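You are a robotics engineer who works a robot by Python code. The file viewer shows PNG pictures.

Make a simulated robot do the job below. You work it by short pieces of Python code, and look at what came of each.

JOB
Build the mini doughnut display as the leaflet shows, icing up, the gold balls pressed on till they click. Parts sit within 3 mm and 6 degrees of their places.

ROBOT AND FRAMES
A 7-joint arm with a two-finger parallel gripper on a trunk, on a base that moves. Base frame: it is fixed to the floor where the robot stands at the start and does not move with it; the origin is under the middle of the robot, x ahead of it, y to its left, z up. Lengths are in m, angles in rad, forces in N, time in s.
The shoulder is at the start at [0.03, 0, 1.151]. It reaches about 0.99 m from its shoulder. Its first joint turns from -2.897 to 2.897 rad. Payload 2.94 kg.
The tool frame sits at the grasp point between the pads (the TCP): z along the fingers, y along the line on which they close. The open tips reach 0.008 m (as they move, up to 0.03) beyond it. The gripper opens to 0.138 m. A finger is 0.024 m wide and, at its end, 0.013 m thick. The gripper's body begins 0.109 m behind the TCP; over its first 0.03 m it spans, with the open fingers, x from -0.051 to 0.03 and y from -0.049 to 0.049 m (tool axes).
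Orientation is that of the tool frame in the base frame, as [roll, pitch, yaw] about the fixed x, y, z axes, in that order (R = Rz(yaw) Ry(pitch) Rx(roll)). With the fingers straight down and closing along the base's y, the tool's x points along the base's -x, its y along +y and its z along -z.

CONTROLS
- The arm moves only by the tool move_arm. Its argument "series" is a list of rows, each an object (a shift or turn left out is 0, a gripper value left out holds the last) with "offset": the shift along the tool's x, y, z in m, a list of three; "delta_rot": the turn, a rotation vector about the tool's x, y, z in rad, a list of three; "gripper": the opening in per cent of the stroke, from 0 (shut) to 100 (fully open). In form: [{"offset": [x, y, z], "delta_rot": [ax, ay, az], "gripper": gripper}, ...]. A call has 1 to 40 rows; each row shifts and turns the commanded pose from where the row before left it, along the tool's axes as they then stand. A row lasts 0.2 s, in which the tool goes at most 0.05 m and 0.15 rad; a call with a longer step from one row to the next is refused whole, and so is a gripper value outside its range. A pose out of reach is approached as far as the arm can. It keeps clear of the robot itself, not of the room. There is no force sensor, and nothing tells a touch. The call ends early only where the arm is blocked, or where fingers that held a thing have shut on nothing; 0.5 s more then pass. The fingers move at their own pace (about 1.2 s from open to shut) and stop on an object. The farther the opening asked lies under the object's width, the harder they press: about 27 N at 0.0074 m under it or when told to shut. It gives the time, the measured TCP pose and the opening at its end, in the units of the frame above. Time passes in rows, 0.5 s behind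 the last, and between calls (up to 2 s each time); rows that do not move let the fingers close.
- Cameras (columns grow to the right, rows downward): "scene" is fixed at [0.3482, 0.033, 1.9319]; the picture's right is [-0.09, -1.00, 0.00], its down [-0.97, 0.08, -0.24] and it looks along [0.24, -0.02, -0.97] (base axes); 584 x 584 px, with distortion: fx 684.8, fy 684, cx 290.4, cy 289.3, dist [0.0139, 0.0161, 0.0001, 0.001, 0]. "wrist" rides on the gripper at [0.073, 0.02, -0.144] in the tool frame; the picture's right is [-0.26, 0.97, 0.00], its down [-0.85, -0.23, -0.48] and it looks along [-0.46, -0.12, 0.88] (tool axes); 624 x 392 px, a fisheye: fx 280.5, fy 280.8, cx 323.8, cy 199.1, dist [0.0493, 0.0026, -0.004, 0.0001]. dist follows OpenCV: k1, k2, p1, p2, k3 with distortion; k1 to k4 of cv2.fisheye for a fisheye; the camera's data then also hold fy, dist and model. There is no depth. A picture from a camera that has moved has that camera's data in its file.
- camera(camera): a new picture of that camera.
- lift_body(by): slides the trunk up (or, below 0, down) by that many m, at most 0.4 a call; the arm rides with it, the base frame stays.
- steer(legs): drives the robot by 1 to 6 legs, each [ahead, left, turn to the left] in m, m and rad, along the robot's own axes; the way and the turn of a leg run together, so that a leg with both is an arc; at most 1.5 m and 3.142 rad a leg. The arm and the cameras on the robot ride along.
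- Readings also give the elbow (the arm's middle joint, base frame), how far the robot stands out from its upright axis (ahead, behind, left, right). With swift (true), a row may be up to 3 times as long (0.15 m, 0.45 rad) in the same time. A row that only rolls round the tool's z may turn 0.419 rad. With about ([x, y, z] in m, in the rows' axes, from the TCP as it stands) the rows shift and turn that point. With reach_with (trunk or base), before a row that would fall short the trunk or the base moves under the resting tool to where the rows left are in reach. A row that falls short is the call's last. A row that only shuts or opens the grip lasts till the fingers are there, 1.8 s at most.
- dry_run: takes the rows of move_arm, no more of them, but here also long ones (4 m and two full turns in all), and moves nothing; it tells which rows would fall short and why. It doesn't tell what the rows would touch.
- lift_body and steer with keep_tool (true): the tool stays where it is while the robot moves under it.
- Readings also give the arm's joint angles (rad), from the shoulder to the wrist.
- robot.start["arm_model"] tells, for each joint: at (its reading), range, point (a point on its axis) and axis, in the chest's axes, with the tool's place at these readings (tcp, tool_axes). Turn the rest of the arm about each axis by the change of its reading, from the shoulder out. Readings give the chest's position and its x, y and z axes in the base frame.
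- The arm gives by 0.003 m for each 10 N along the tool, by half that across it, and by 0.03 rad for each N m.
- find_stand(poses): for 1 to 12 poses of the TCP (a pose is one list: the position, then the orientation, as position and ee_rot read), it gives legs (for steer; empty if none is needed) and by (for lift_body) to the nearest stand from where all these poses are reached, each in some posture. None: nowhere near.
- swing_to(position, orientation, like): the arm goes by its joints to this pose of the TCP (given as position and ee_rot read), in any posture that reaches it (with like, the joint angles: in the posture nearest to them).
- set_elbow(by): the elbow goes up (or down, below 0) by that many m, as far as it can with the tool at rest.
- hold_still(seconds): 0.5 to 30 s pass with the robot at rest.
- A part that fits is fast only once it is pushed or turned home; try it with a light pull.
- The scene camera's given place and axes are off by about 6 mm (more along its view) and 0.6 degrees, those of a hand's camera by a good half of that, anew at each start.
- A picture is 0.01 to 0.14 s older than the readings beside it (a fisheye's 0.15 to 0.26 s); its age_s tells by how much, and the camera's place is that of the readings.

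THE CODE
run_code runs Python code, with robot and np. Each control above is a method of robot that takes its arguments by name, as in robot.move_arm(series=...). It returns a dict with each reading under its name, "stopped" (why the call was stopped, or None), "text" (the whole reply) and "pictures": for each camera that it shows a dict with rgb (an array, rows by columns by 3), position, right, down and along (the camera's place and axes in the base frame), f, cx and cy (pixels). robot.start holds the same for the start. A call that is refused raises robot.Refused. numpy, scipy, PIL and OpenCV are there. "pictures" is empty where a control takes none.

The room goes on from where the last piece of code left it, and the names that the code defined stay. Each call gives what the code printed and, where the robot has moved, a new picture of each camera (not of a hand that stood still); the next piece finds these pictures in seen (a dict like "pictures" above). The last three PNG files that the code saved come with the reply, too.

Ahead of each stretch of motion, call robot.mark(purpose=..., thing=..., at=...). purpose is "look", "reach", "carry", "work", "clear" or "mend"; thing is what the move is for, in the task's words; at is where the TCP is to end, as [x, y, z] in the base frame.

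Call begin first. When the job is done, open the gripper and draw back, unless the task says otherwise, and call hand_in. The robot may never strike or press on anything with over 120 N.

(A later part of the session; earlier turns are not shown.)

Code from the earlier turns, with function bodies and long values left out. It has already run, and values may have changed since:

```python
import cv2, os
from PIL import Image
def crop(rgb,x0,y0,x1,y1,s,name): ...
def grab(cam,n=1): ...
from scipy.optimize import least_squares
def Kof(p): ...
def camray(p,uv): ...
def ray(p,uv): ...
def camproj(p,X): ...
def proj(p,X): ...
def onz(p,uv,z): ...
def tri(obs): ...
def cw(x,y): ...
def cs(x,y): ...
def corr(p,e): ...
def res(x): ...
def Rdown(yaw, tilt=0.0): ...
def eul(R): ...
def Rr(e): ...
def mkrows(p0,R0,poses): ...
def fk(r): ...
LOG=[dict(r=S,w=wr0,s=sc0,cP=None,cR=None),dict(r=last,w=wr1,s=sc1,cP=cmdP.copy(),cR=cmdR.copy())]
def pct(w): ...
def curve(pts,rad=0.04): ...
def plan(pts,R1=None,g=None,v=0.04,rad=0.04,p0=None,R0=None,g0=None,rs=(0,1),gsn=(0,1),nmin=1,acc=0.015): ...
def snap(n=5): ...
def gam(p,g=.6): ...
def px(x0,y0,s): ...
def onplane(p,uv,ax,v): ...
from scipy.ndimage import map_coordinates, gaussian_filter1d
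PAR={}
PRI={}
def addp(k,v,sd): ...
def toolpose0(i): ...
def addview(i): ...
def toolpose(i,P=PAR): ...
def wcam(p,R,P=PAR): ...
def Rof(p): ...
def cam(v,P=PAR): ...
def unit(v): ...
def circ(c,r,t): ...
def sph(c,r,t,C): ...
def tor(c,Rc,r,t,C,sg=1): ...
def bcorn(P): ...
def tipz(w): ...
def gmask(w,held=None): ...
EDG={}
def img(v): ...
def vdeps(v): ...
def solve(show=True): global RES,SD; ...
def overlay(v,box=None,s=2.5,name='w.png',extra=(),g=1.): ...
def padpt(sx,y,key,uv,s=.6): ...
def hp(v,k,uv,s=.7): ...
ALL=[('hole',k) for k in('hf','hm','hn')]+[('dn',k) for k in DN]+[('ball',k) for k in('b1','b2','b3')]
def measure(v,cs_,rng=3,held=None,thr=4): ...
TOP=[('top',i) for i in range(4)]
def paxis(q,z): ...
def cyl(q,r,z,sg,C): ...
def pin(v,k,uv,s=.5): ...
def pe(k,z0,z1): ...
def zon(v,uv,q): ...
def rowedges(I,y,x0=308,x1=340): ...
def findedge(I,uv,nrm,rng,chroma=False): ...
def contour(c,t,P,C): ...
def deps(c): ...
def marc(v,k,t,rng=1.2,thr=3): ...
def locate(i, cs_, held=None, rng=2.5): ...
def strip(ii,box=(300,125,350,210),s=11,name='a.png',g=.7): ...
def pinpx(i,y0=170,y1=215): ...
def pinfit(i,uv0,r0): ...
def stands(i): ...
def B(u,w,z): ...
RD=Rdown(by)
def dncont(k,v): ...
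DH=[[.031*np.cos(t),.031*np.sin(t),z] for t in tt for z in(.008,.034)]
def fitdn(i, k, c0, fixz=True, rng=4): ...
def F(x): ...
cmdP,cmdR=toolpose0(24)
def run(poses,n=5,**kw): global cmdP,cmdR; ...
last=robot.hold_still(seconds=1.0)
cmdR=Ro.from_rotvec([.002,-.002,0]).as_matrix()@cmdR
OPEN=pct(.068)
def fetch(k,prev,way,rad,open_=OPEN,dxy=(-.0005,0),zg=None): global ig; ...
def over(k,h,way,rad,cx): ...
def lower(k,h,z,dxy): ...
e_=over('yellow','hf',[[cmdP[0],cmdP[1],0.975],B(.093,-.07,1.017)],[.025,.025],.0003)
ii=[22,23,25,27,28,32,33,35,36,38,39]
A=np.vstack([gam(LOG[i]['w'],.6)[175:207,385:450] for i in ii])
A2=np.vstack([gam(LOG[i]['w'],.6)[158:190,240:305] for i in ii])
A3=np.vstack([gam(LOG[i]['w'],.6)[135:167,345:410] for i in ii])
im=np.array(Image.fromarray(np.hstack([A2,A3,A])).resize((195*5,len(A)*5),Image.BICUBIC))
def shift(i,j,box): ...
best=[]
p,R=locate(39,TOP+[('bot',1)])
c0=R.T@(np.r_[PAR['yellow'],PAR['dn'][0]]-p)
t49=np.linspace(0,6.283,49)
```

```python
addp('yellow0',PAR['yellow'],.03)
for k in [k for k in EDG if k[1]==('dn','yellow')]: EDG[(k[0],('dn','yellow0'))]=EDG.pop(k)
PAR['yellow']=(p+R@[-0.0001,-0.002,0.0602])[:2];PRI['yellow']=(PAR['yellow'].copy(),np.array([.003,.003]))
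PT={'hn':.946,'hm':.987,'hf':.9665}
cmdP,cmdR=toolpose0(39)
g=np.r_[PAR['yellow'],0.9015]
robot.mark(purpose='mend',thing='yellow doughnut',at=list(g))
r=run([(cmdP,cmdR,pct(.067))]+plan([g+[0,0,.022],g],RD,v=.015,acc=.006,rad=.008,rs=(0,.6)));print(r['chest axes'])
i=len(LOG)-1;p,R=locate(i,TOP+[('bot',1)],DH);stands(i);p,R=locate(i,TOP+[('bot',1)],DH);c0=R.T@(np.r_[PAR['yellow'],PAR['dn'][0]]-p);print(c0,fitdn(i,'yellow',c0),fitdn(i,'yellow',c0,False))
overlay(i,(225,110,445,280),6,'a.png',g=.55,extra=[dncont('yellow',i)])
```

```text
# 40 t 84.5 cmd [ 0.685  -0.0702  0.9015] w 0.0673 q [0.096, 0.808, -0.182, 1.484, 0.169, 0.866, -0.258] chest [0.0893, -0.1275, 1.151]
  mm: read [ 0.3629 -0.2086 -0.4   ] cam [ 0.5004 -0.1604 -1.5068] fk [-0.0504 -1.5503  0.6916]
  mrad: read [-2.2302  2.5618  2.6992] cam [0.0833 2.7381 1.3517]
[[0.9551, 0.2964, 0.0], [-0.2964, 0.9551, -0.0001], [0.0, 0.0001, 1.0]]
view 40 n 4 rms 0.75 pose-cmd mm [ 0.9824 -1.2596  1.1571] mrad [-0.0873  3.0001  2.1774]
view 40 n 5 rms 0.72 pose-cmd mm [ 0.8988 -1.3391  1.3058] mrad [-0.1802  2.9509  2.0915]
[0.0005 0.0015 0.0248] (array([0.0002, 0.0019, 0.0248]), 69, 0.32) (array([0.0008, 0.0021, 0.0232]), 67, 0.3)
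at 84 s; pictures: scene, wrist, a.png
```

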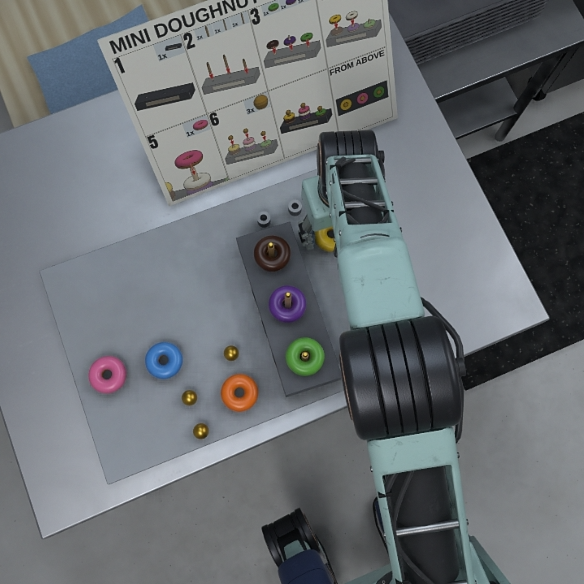

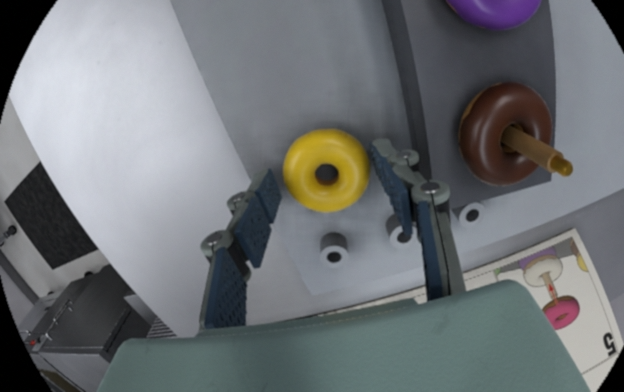

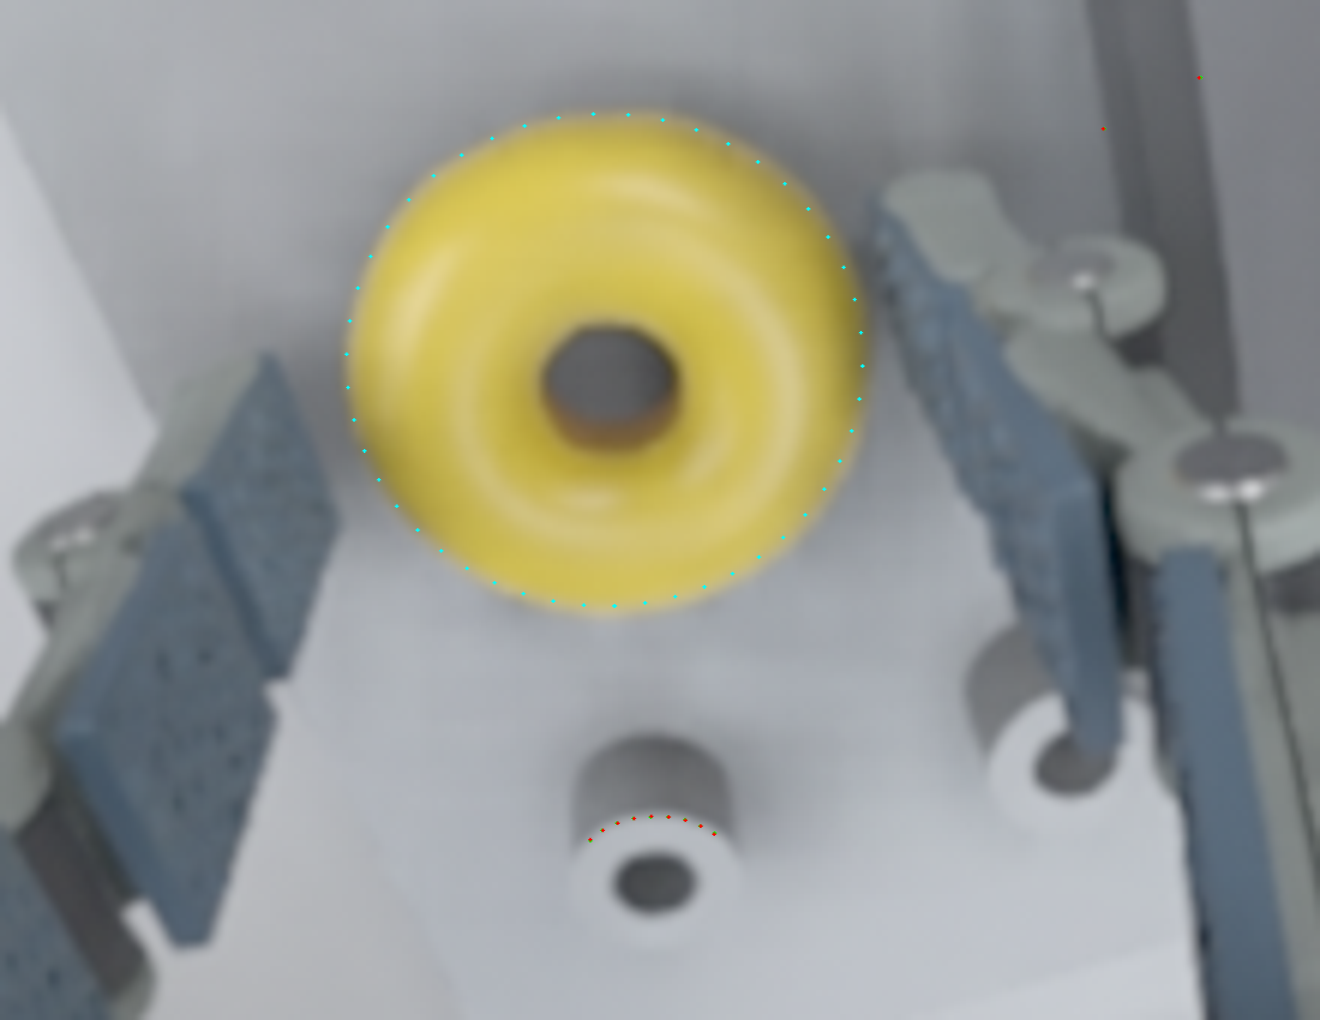

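```python
GR=pct(.050)
g=cmdP+cmdR@[0.0002,0.0015,0];g[2]=0.8978
robot.mark(purpose='mend',thing='yellow doughnut',at=list(g))
r=run([(g,RD,pct(.062)),(g,RD,GR),(g,RD,None),(g,RD,None)]);print(r['chest axes'])
i=len(LOG)-1;p,R=locate(i,TOP+[('bot',1)],DH);c0=R.T@(np.r_[PAR['yellow'],PAR['dn'][0]]-p);print(c0,fitdn(i,'yellow',c0),48.3+shift(25,i,(394,200,420,240))[0]/1.09);ig=i
strip([38,i],(255,105,395,235),5)
```

```text
# 41 t 85.5 cmd [ 0.6845 -0.0688  0.8978] w 0.0514 q [0.094, 0.812, -0.178, 1.485, 0.171, 0.859, -0.258] chest [0.0889, -0.1276, 1.1511]
  mm: read [ 0.4952 -0.5252  1.1   ] cam [-0.5833 -0.4007  0.9759] fk [0.2833 0.3826 2.0424]
  mrad: read [-1.0298  1.814   2.6974] cam [2.9782 2.8622 2.1347]
[[0.9551, 0.2963, 0.0005], [-0.2963, 0.9551, -0.0001], [-0.0005, 0.0, 1.0]]
view 41 n 4 rms 0.27 pose-cmd mm [-0.0003 -0.6662  1.1095] mrad [1.0248 2.3026 2.5016]
[-0.0004 -0.0009  0.0209] (array([-0.0005, -0.0001,  0.0209]), 41, 0.56) 52.02807241983163
at 86 s; pictures: scene, wrist, a.png
```

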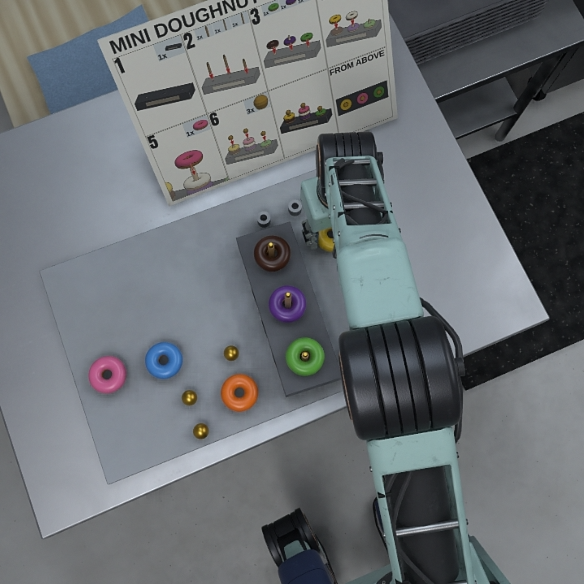

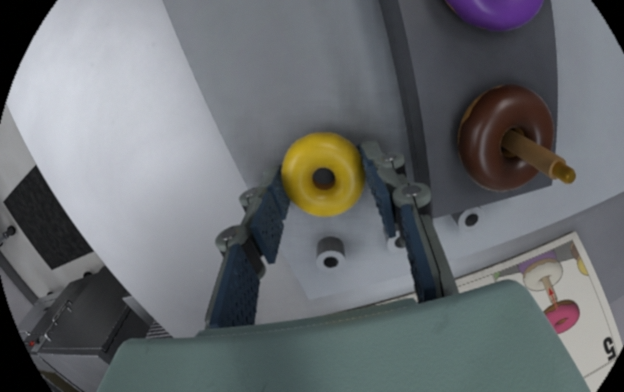

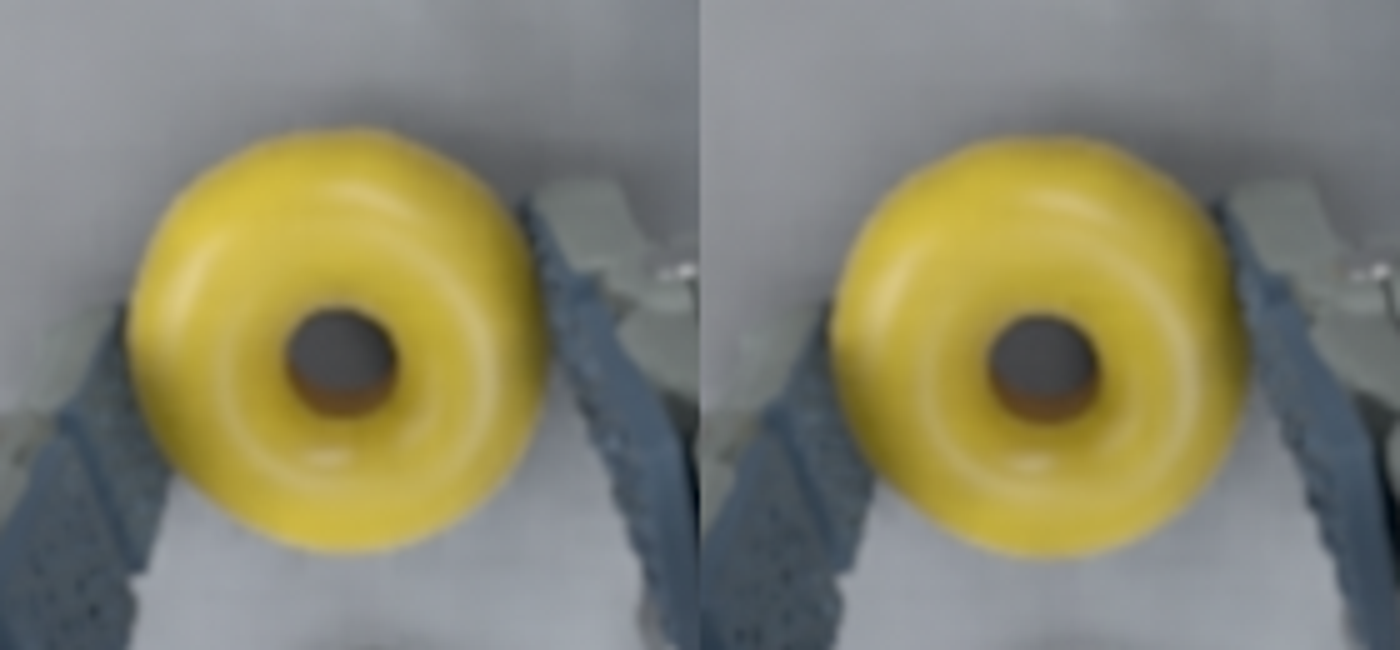

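```python
def over(k,h,way,rad,cx):
    hx,hy=PAR[h]-(RD@[cx,0,0])[:2]+OXY;z=PT[h]+.038
    robot.mark(purpose='carry',thing=k+' doughnut',at=[hx,hy,z])
    pre=[(cmdP+[0,0,d],RD,None) for d in(.002,.005,.009)]
    ps=pre+plan(way+[[hx,hy,z+.012],[hx,hy,z]],RD,v=0.02,acc=0.004,rad=rad+[.012],p0=pre[-1][0]-[0,0,.0028])[1:]
    r=run(ps)
    i=len(LOG)-1;p,R=locate(i,ALL+TOP,DH);e=R.T@(np.r_[PAR[h],PT[h]]-p);print('post in tool',e,fitdn(i,k,[cx,0,.021]))
    strip([ig,i],(255,105,395,235),5);return e
OXY=np.array([-.0003,.0006])
e_=over('yellow','hf',[[cmdP[0],cmdP[1],0.975],B(.093,-.07,1.017)],[.025,.025],-.0005)
```

```text
# 42 t 89.3 cmd [0.6486 0.0314 1.0045] w 0.0503 q [-0.096, 0.614, -0.178, 1.503, 0.119, 1.037, -0.038] chest [0.0893, -0.1276, 1.151]
  mm: read [ 0.3927  0.5029 -0.3   ] cam [0.2401 0.2461 0.8585] fk [-0.2433 -0.8049 -0.0846]
  mrad: read [-1.0298  1.814   2.6974] cam [-0.0306 -0.7711  2.8192]
view 42 n 2 rms 0.19 pose-cmd mm [0.2728 0.1227 0.3328] mrad [-0.601   0.5164  2.7778]
post in tool [-0.0004 -0.0007  0.0383] (array([ 0.0003, -0.    ,  0.021 ]), 41, 0.84)
at 89 s; pictures: scene, wrist, a.png
```

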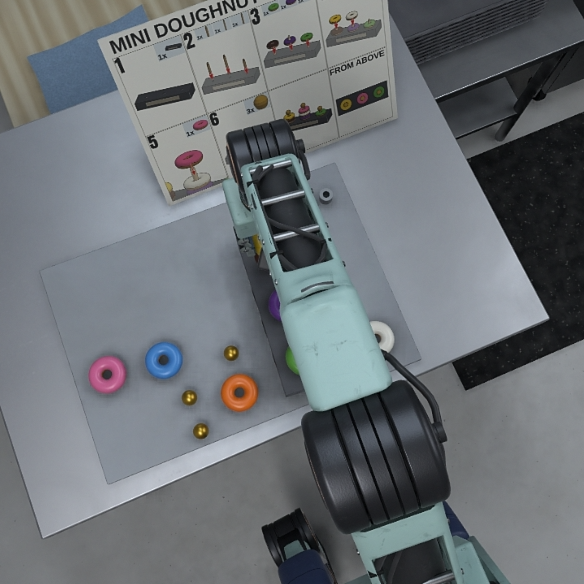

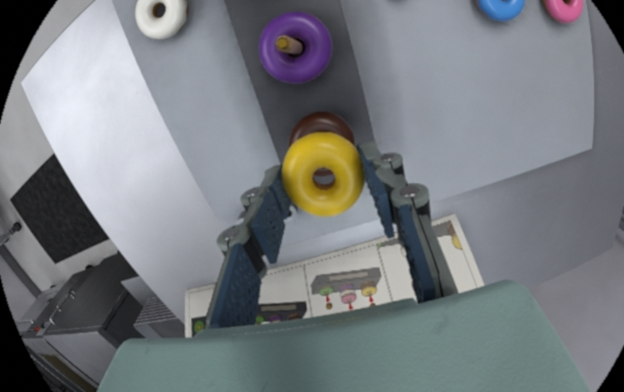

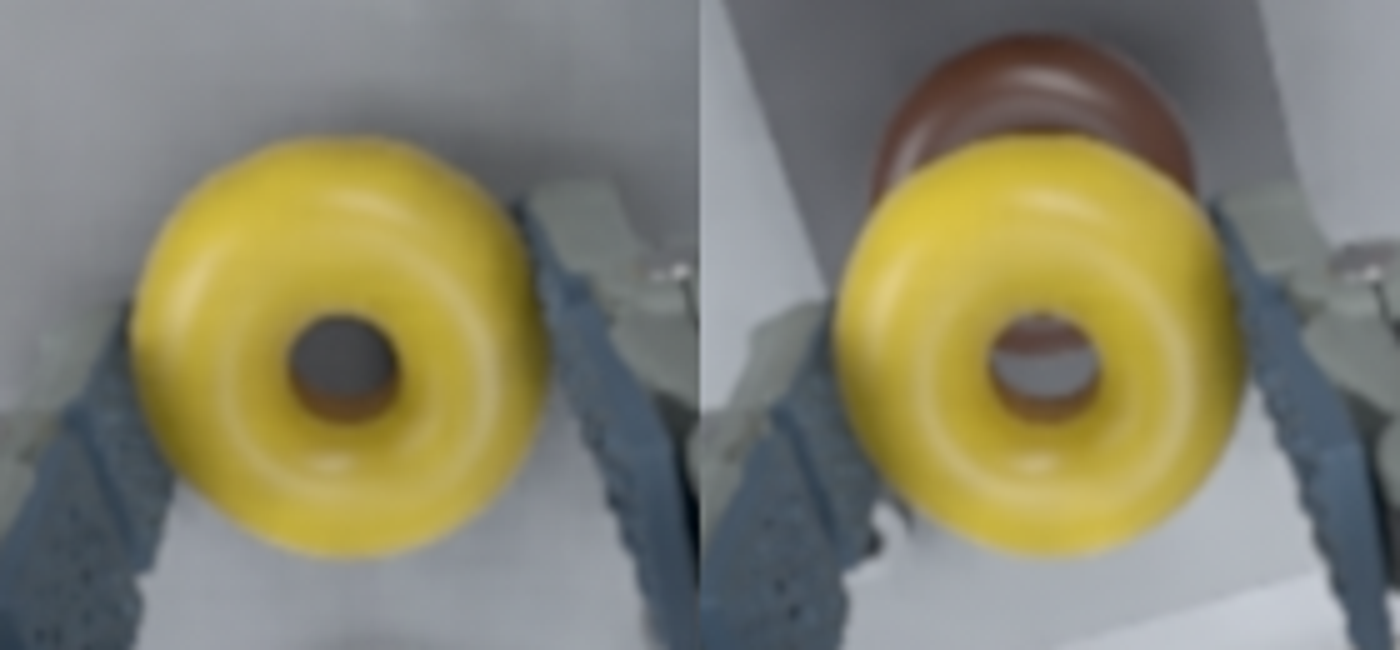

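```python
lower('yellow','hf',0.9597,(-.0003,-.0005))
```

```text
# 43 t 90.9 cmd [0.6483 0.0309 0.9597] w 0.0503 q [-0.089, 0.67, -0.168, 1.543, 0.127, 0.939, -0.045] chest [0.0892, -0.1276, 1.1511]
  mm: read [ 0.0927 -0.4971  0.8   ] cam [ 0.7134 -1.8777  1.1419] fk [ 0.056  -1.3315  1.5395]
  mrad: read [-1.0298  1.814   2.6974] cam [-0.1171  0.7733  1.3499]
[[0.9551, 0.2964, 0.0001], [-0.2964, 0.9551, 0.0], [-0.0001, -0.0001, 1.0]]
view 43 n 2 rms 0.4 pose-cmd mm [ 0.1629 -0.3163  0.6867] mrad [-0.3916  1.2659  1.9288]
post in tool [-0.001   0.0001  0.0544] (array([ 0.001 , -0.0001,  0.021 ]), 33, 0.79)
at 91 s; pictures: scene, wrist, a.png
```

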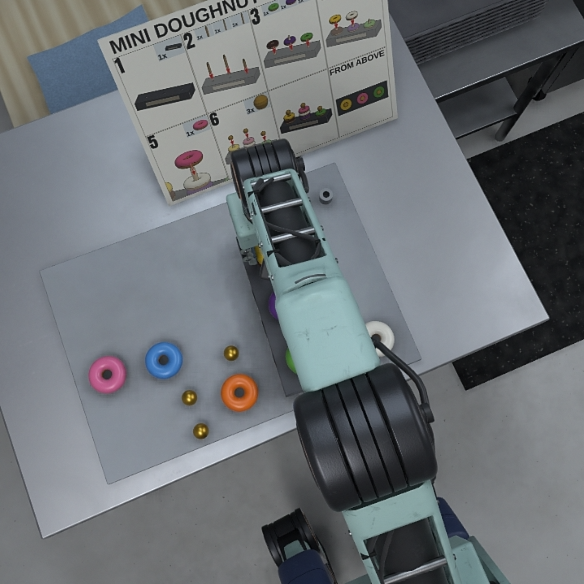

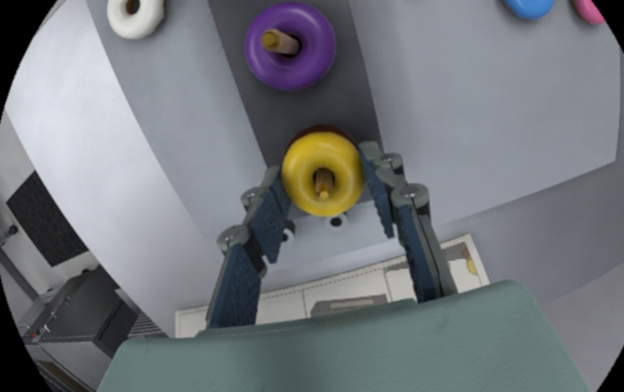

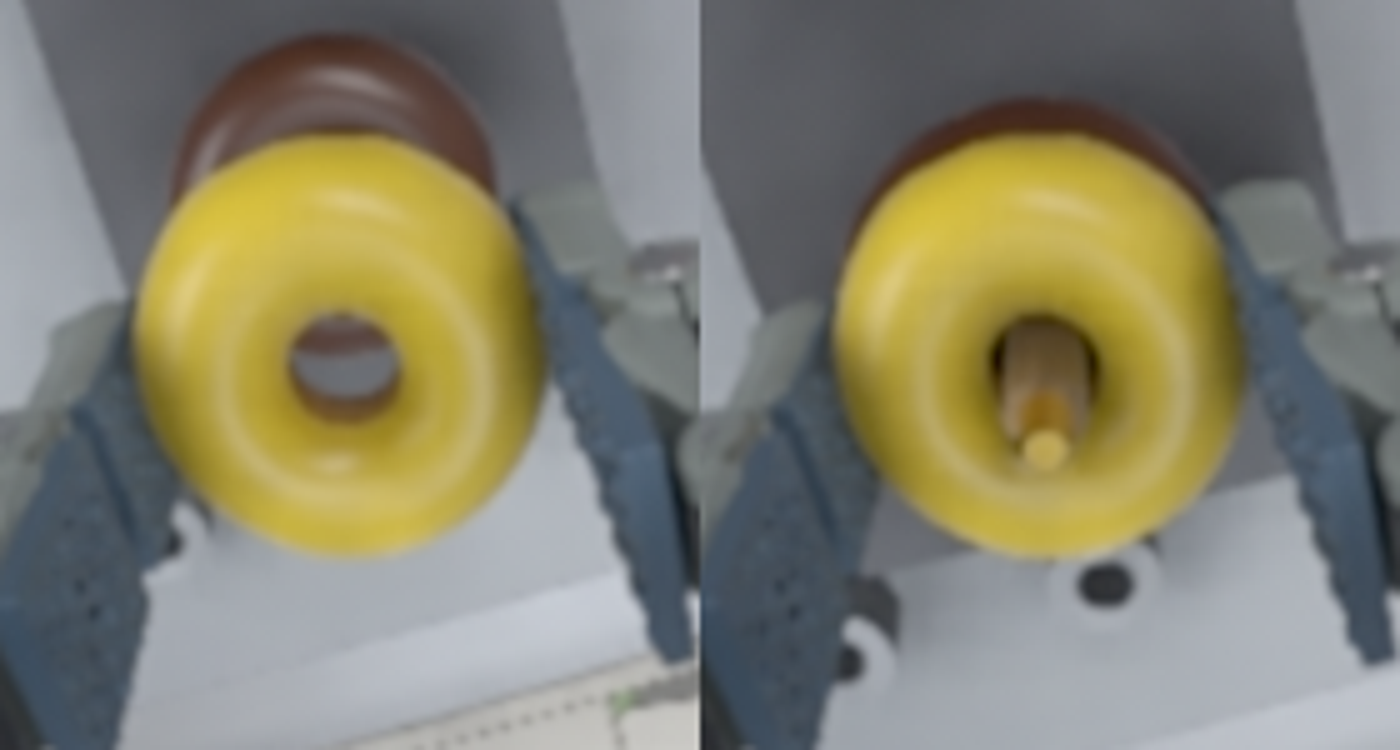

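```python
def fetch(k,prev,way,rad,open_=OPEN,dxy=(0,0),zg=.8982):
    global ig
    robot.mark(purpose='clear',thing=prev+' doughnut',at=list(cmdP))
    run([(cmdP,cmdR,open_)],n=0)
    gx,gy=PAR[k]+dxy
    robot.mark(purpose='reach',thing=k+' doughnut',at=[gx,gy,zg])
    ps=plan(way+[[gx,gy,zg]],RD,v=0.035,acc=0.007,rad=rad)
    ps+=[(ps[-1][0],RD,GR),(ps[-1][0],RD,None),(ps[-1][0],RD,None)]
    r=run(ps);print(r['chest axes'])
    ALL.remove(('dn',k))
    i=len(LOG)-1;p,R=locate(i,ALL+TOP,DH);c0=R.T@(np.r_[PAR[k],PAR['dn'][0]]-p);print(c0,fitdn(i,k,c0),48.3+shift(25,i,(394,200,420,240))[0]/1.09);ig=i
    overlay(i,g=.7,extra=[dncont(k,i)])
d=np.array([.0003,.0005])
fetch('white','yellow',[[cmdP[0],cmdP[1],1.022],B(.055,-.085,1.012),[*(PAR['white']+d),.97]],[.018,.04,.035],dxy=d,zg=.8975)
```

```text
t 91.7 cmd [0.6483 0.0309 0.9597] read-cmd [ 0.6927 -0.2971 -0.7   ] w 0.0677
# 44 t 96.5 cmd [ 0.5082 -0.1217  0.8975] w 0.0504 q [0.155, 0.457, -0.178, 2.178, 0.157, 0.518, -0.379] chest [0.0891, -0.1276, 1.151]
  mm: read [-0.2348 -0.1905  2.4   ] cam [-1.7149 -0.9223  2.1405] fk [-1.1682 -1.0417  2.5186]
  mrad: read [-1.0298  1.814   2.6974] cam [ 1.0175  0.7473 -0.1664]
[[0.9551, 0.2964, 0.0002], [-0.2964, 0.9551, 0.0], [-0.0002, 0.0, 1.0]]
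view 44 n 5 rms 0.55 pose-cmd mm [-1.2351 -1.1916  1.7525] mrad [-0.3127  1.3078  2.1932]
[-0.0011  0.0005  0.0212] (array([-0.0015, -0.0003,  0.0212]), 41, 0.72) 50.224218751479896
at 97 s; pictures: scene, wrist, w.png
```

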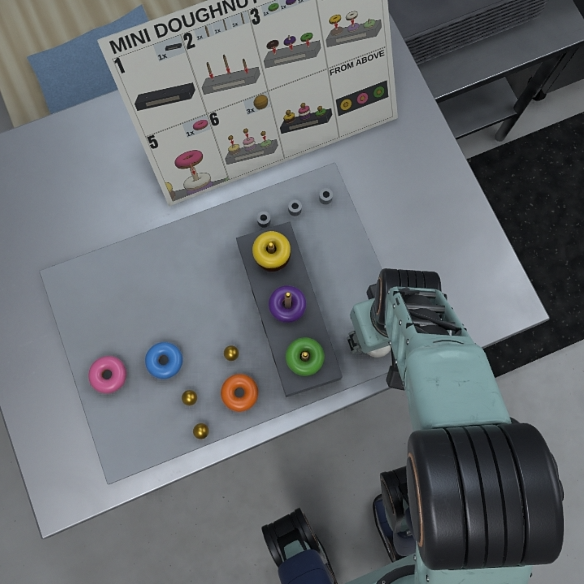

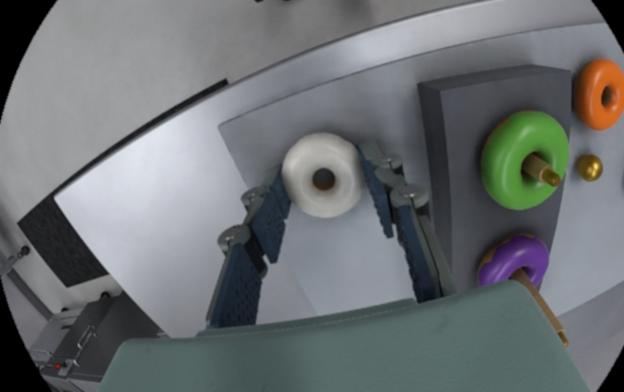

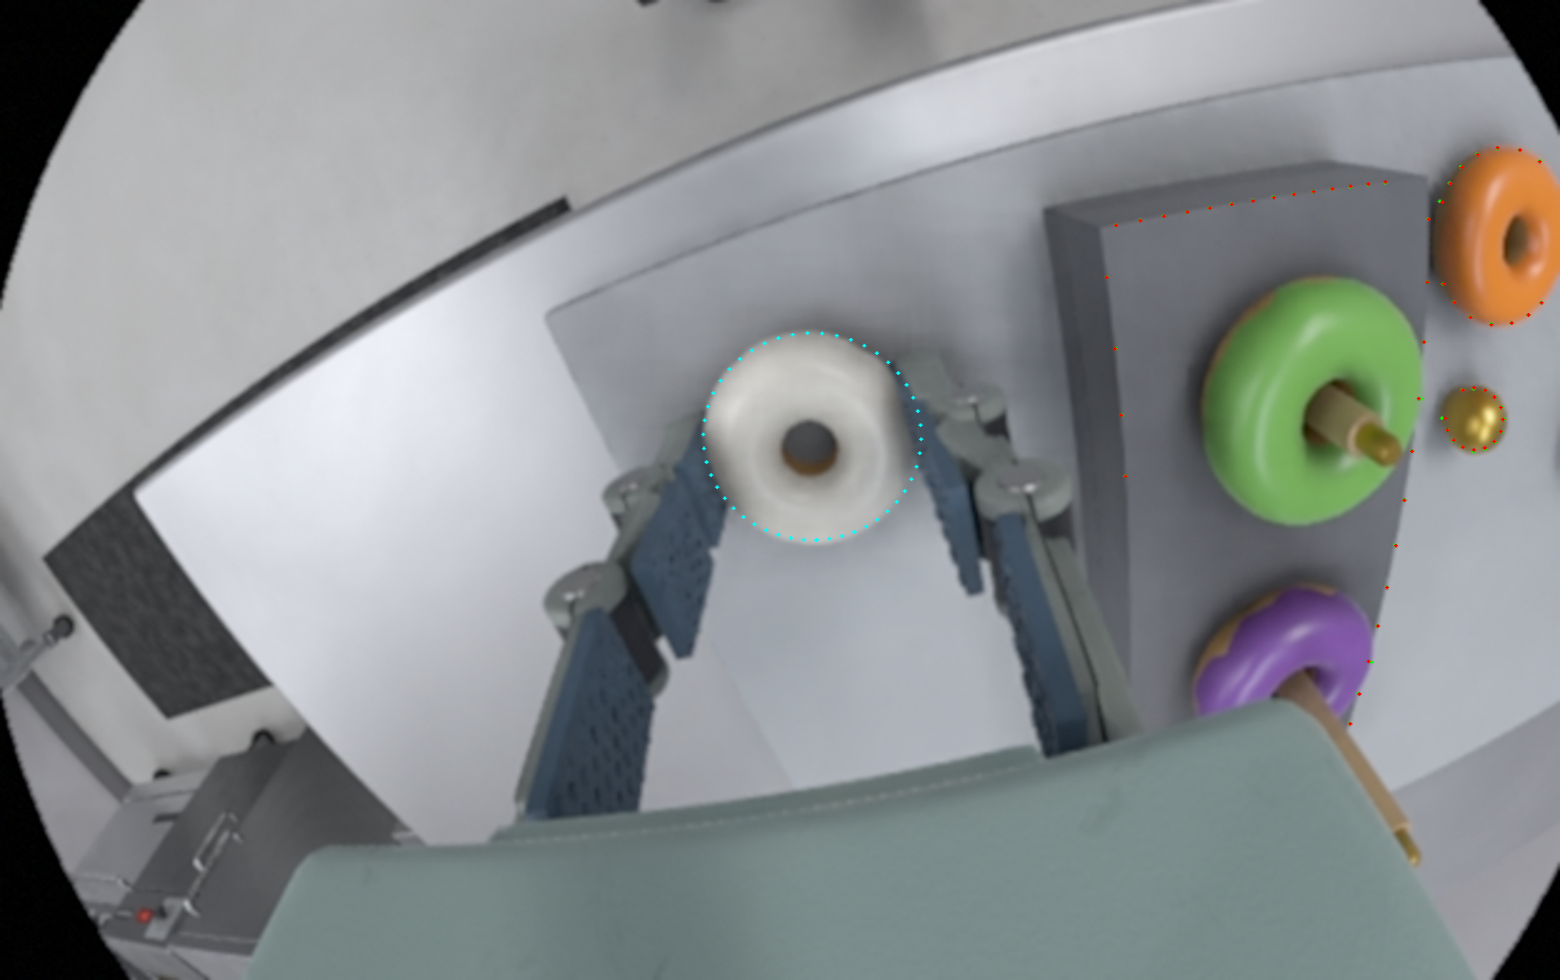

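```python
OXY=np.array([-.0003,.0002])
e_=over('white','hm',[[cmdP[0],cmdP[1],0.965],B(-.045,-.065,1.036)],[.03,.03],-.0013)
```

```text
# 45 t 100.7 cmd [0.565  0.0116 1.025 ] w 0.0504 q [-0.133, 0.377, -0.183, 1.822, 0.082, 0.949, -0.012] chest [0.0893, -0.1275, 1.1511]
  mm: read [ 1.8099  0.2936 -0.6   ] cam [ 1.8808  1.4359 -0.7428] fk [1.4071 0.8539 0.5499]
  mrad: read [-1.0298  1.814   2.6974] cam [1.1467 1.8484 3.2165]
view 45 n 8 rms 0.36 pose-cmd mm [ 1.2798  1.2607 -0.4862] mrad [0.2186 2.1099 3.3633]
post in tool [-0.0001 -0.0012  0.0375] (array([-0.0014, -0.0002,  0.021 ]), 41, 0.69)
at 101 s; pictures: scene, wrist, a.png
```

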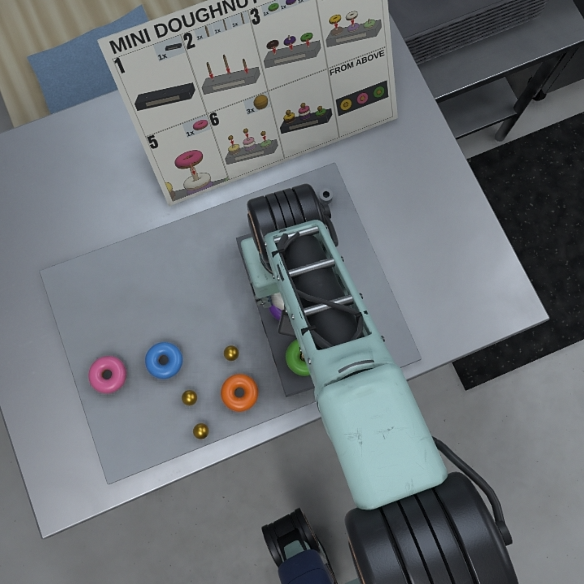

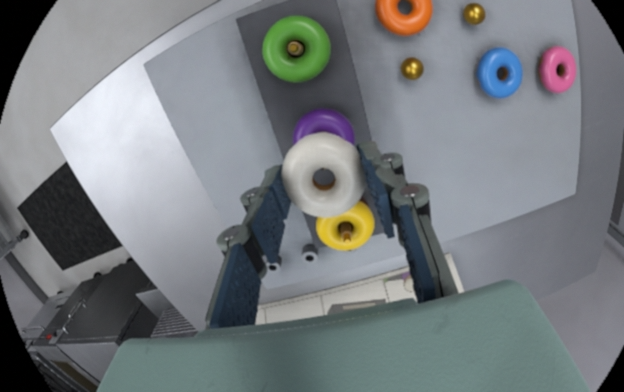

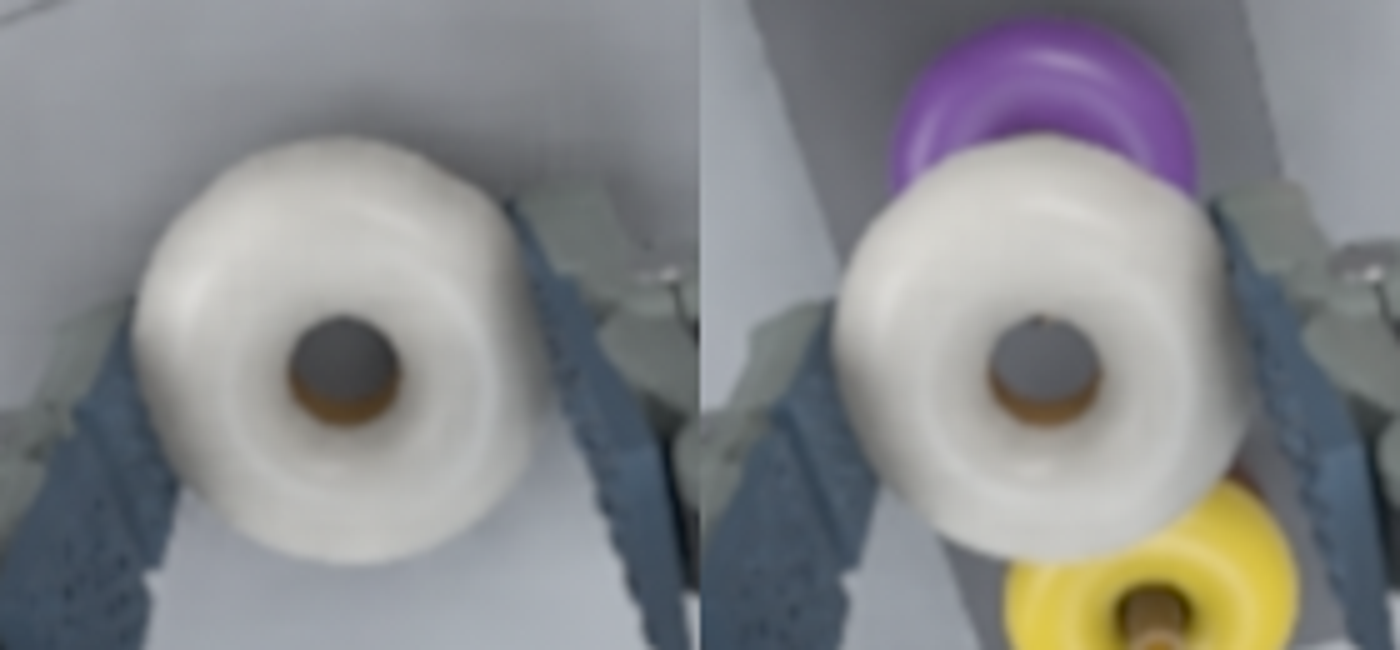

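```python
def lower(k,h,z,dxy):
    g=cmdP+[*dxy,0];m=g-[0,0,.012];g[2]=z
    robot.mark(purpose='carry',thing=k+' doughnut',at=list(g))
    r=run(plan([m,g],v=.015,acc=.005,rad=.005));print(r['chest axes'])
    i=len(LOG)-1;p,R=locate(i,ALL+TOP,DH);print('post in tool',R.T@(np.r_[PAR[h],z-.02]-p),fitdn(i,k,[0,0,.021]))
    strip([i-1,i],(255,105,395,255),5)
lower('white','hm',0.9592,(-.0008,-.0008))
```

```text
# 46 t 102.4 cmd [0.5642 0.0108 0.9592] w 0.0511 q [-0.117, 0.476, -0.166, 1.888, 0.108, 0.784, -0.035] chest [0.0891, -0.1275, 1.1512]
  mm: read [-0.2901  1.2936  0.4   ] cam [-0.2995  0.2007  0.1168] fk [0.556  0.8541 1.4136]
  mrad: read [-1.0298  1.814   2.6974] cam [3.532  0.9708 0.848 ]
[[0.9551, 0.2964, 0.0002], [-0.2964, 0.9551, -0.0001], [-0.0002, 0.0, 1.0]]
view 46 n 8 rms 0.49 pose-cmd mm [-0.8165  1.3749  1.2889] mrad [1.7189 2.2666 1.8101]
post in tool [-0.003  -0.0012  0.0213] (array([-0.0014, -0.0001,  0.021 ]), 40, 0.68)
at 102 s; pictures: scene, wrist, a.png
```

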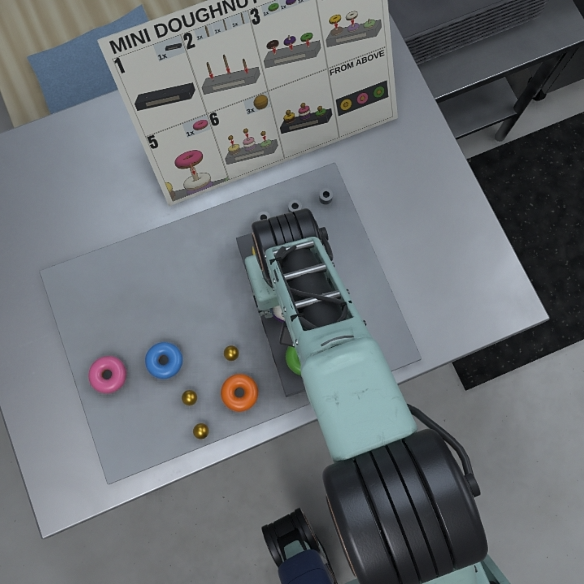

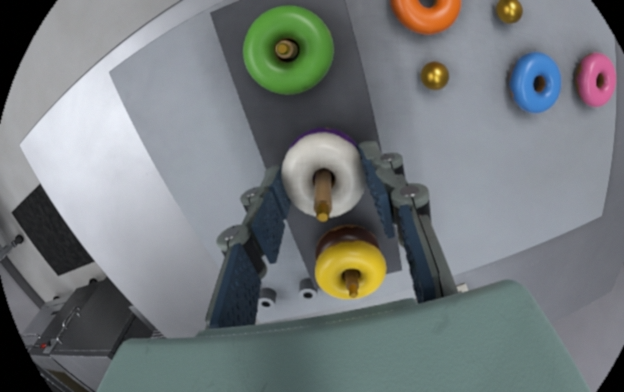

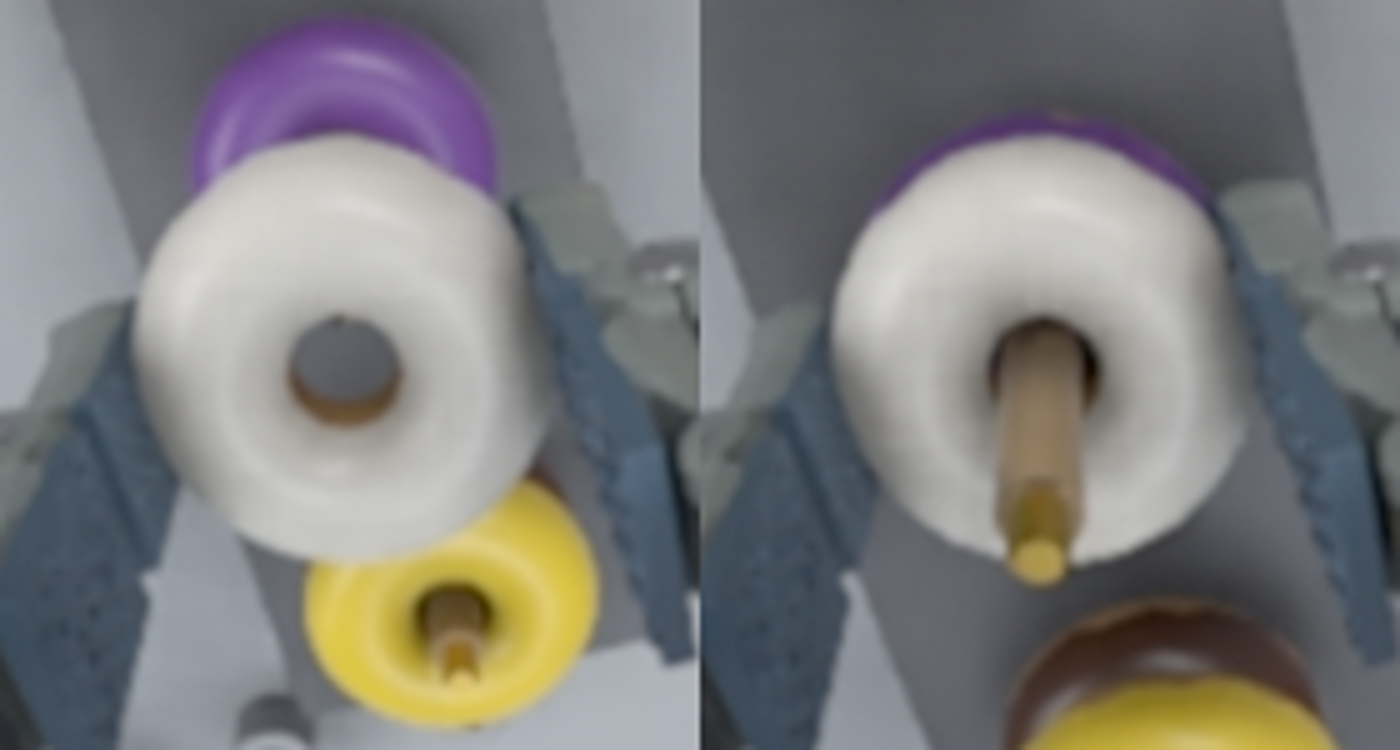

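```python
g=cmdP+cmdR@[-.0011,-.0006,0]
robot.mark(purpose='carry',thing='white doughnut',at=list(g))
run([(g,RD,None)],n=0)
d=np.array([-.0004,-.0005])
fetch('pink','white',[[cmdP[0],cmdP[1],1.043],[*(PAR['pink']+d),.975]],[.02,.04],dxy=d,zg=.8990)
```

```text
t 102.8 cmd [0.5654 0.0105 0.9592] read-cmd [0.0031 1.5308 0.8   ] w 0.0504
t 103.6 cmd [0.5654 0.0105 0.9592] read-cmd [ 0.2031  0.3308 -0.2   ] w 0.0685
# 47 t 108.6 cmd [0.4862 0.2976 0.899 ] w 0.0511 q [-0.583, 0.773, -0.054, 1.548, 0.051, 0.822, 0.581] chest [0.089, -0.128, 1.1511]
  mm: read [ 0.8343 -0.9162 -0.8   ] cam [0.753  0.5729 0.0422] fk [-0.4117 -0.7397  1.1044]
  mrad: read [-1.0298  1.814   2.6974] cam [ 2.091 -1.954  3.35 ]
[[0.9551, 0.2963, 0.0005], [-0.2963, 0.9551, 0.0004], [-0.0003, -0.0005, 1.0]]
view 47 n 7 rms 0.53 pose-cmd mm [ 0.1561 -0.4631 -0.7986] mrad [ 0.8124 -0.0409  2.5052]
[-0.0005  0.0009  0.0202] (array([-0.0004, -0.0002,  0.0202]), 41, 0.78) 51.552380856052366
at 109 s; pictures: scene, wrist, w.png
```

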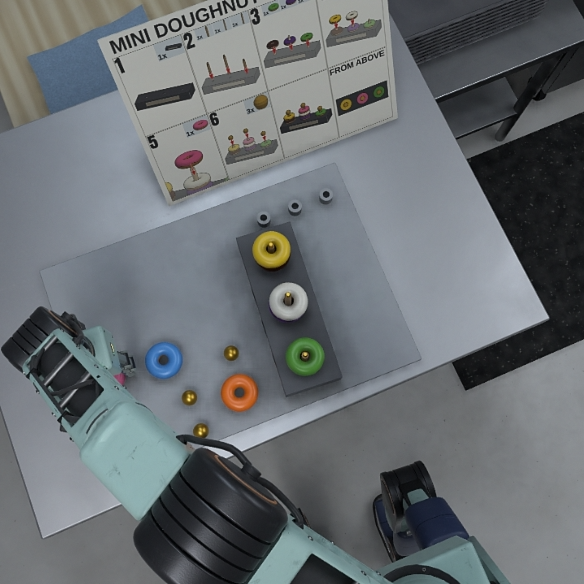

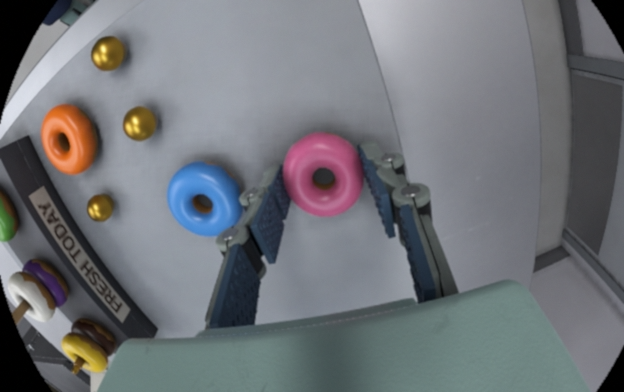

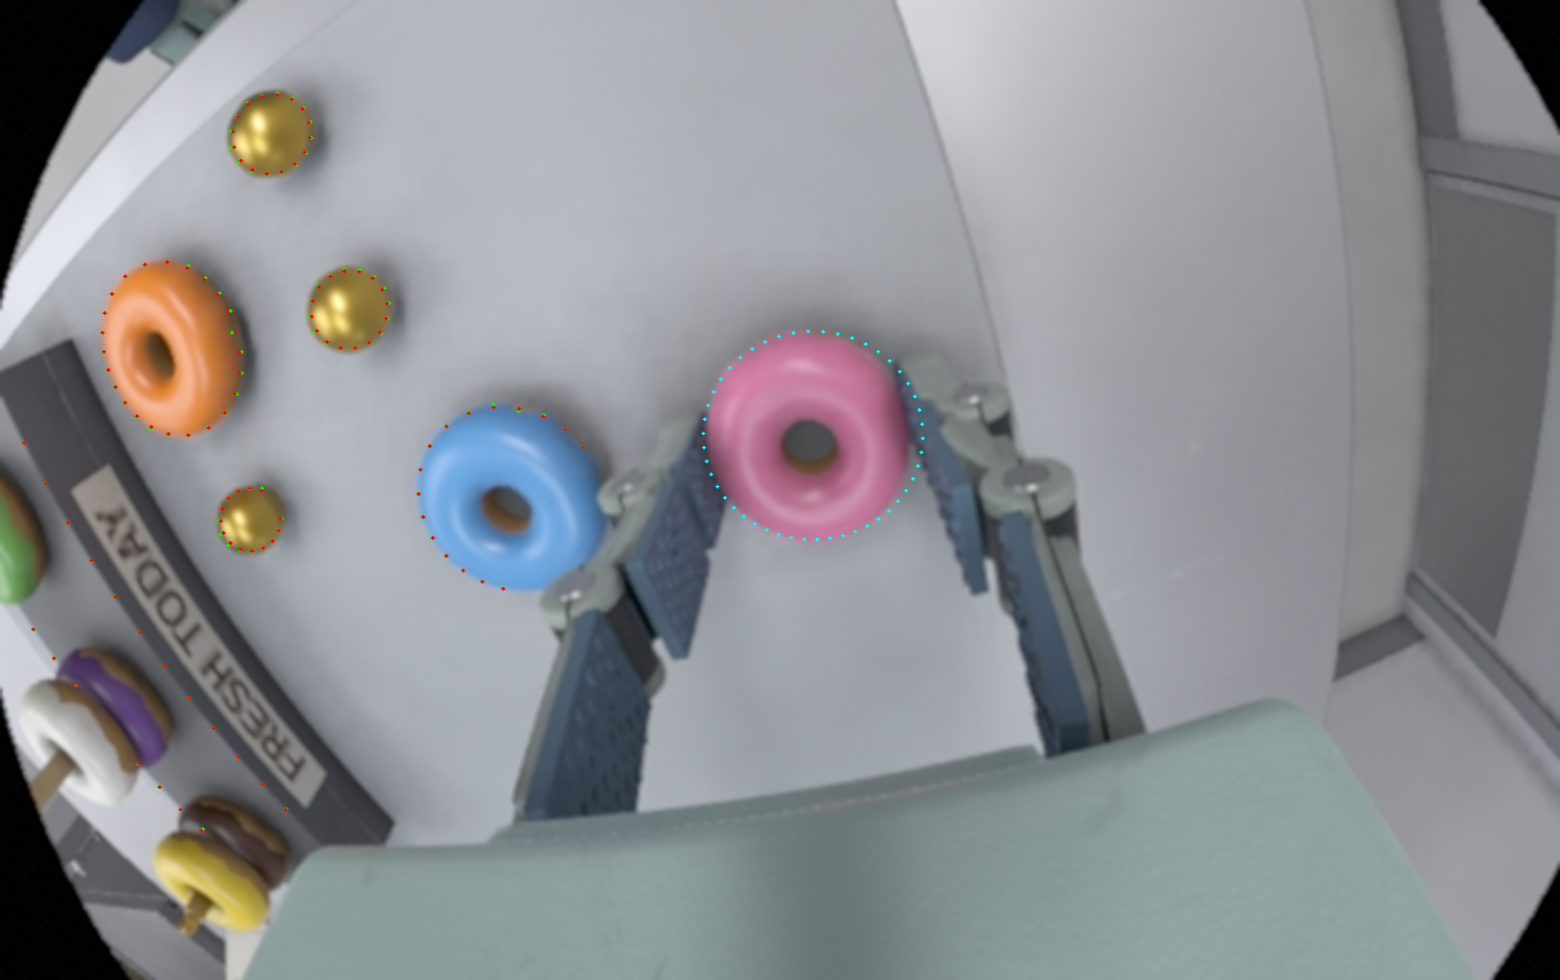

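```python
OXY=np.array([-.0002,-.0003])
e_=over('pink','hm',[[cmdP[0],cmdP[1],0.96],B(-.003,.085,1.036)],[.03,.05],-.0004)
```

```text
# 48 t 113.9 cmd [0.566  0.0113 1.025 ] w 0.0504 q [-0.103, 0.374, -0.148, 1.824, 0.068, 0.948, -0.005] chest [0.0892, -0.1275, 1.1511]
  mm: read [0.433  0.5912 0.5   ] cam [-0.1127  0.0928  0.6029] fk [-0.2018  0.6957  0.6227]
  mrad: read [1.3257 1.3338 1.6961] cam [ 2.2663 -0.1211  3.186 ]
view 48 n 7 rms 0.32 pose-cmd mm [0.1279 0.4083 0.5522] mrad [2.0402 0.6227 3.3464]
post in tool [-0.0005 -0.0002  0.0386] (array([-0.0012, -0.0006,  0.021 ]), 40, 0.69)
at 114 s; pictures: scene, wrist, a.png
```

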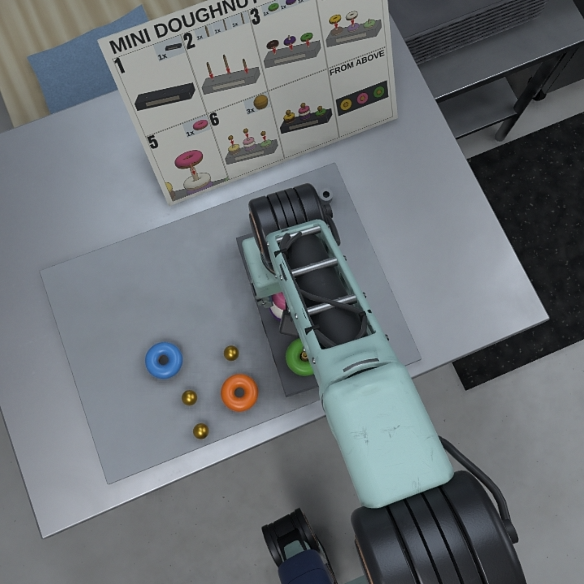

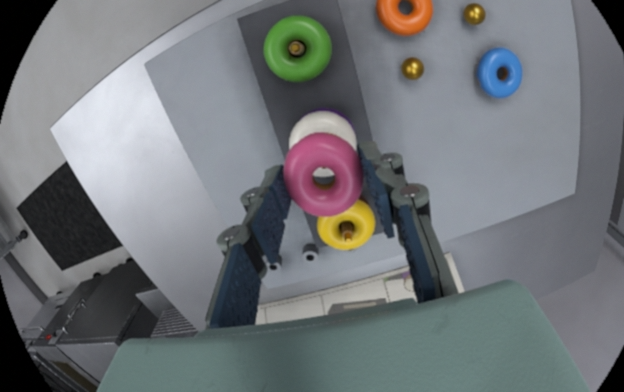

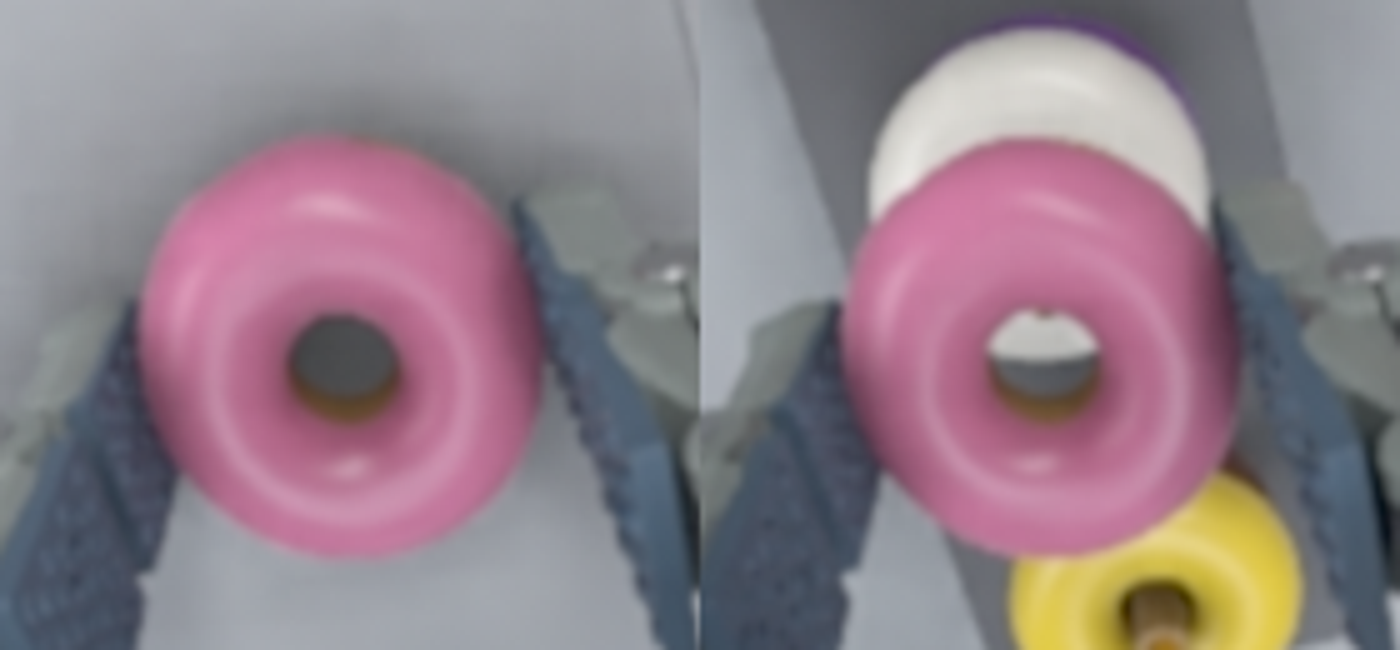

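```python
lower('pink','hm',0.9793,(0,0))
```

```text
# 49 t 115.6 cmd [0.566  0.0113 0.9793] w 0.0504 q [-0.094, 0.443, -0.14, 1.869, 0.082, 0.833, -0.016] chest [0.089, -0.1276, 1.1512]
  mm: read [-0.867  -0.0088 -0.7   ] cam [-0.9327  0.3656 -0.1072] fk [ 0.1392 -0.2115  1.1889]
  mrad: read [0.3516 1.108  1.6966] cam [2.3508 0.0084 2.6661]
[[0.9551, 0.2964, 0.0003], [-0.2964, 0.9551, 0.0], [-0.0003, -0.0001, 1.0]]
view 49 n 7 rms 0.33 pose-cmd mm [-0.0607  0.1787 -0.2465] mrad [1.3167 0.0058 2.3714]
post in tool [-0.0007  0.      0.0198] (array([-0.0019, -0.    ,  0.021 ]), 28, 0.89)
at 116 s; pictures: scene, wrist, a.png
```

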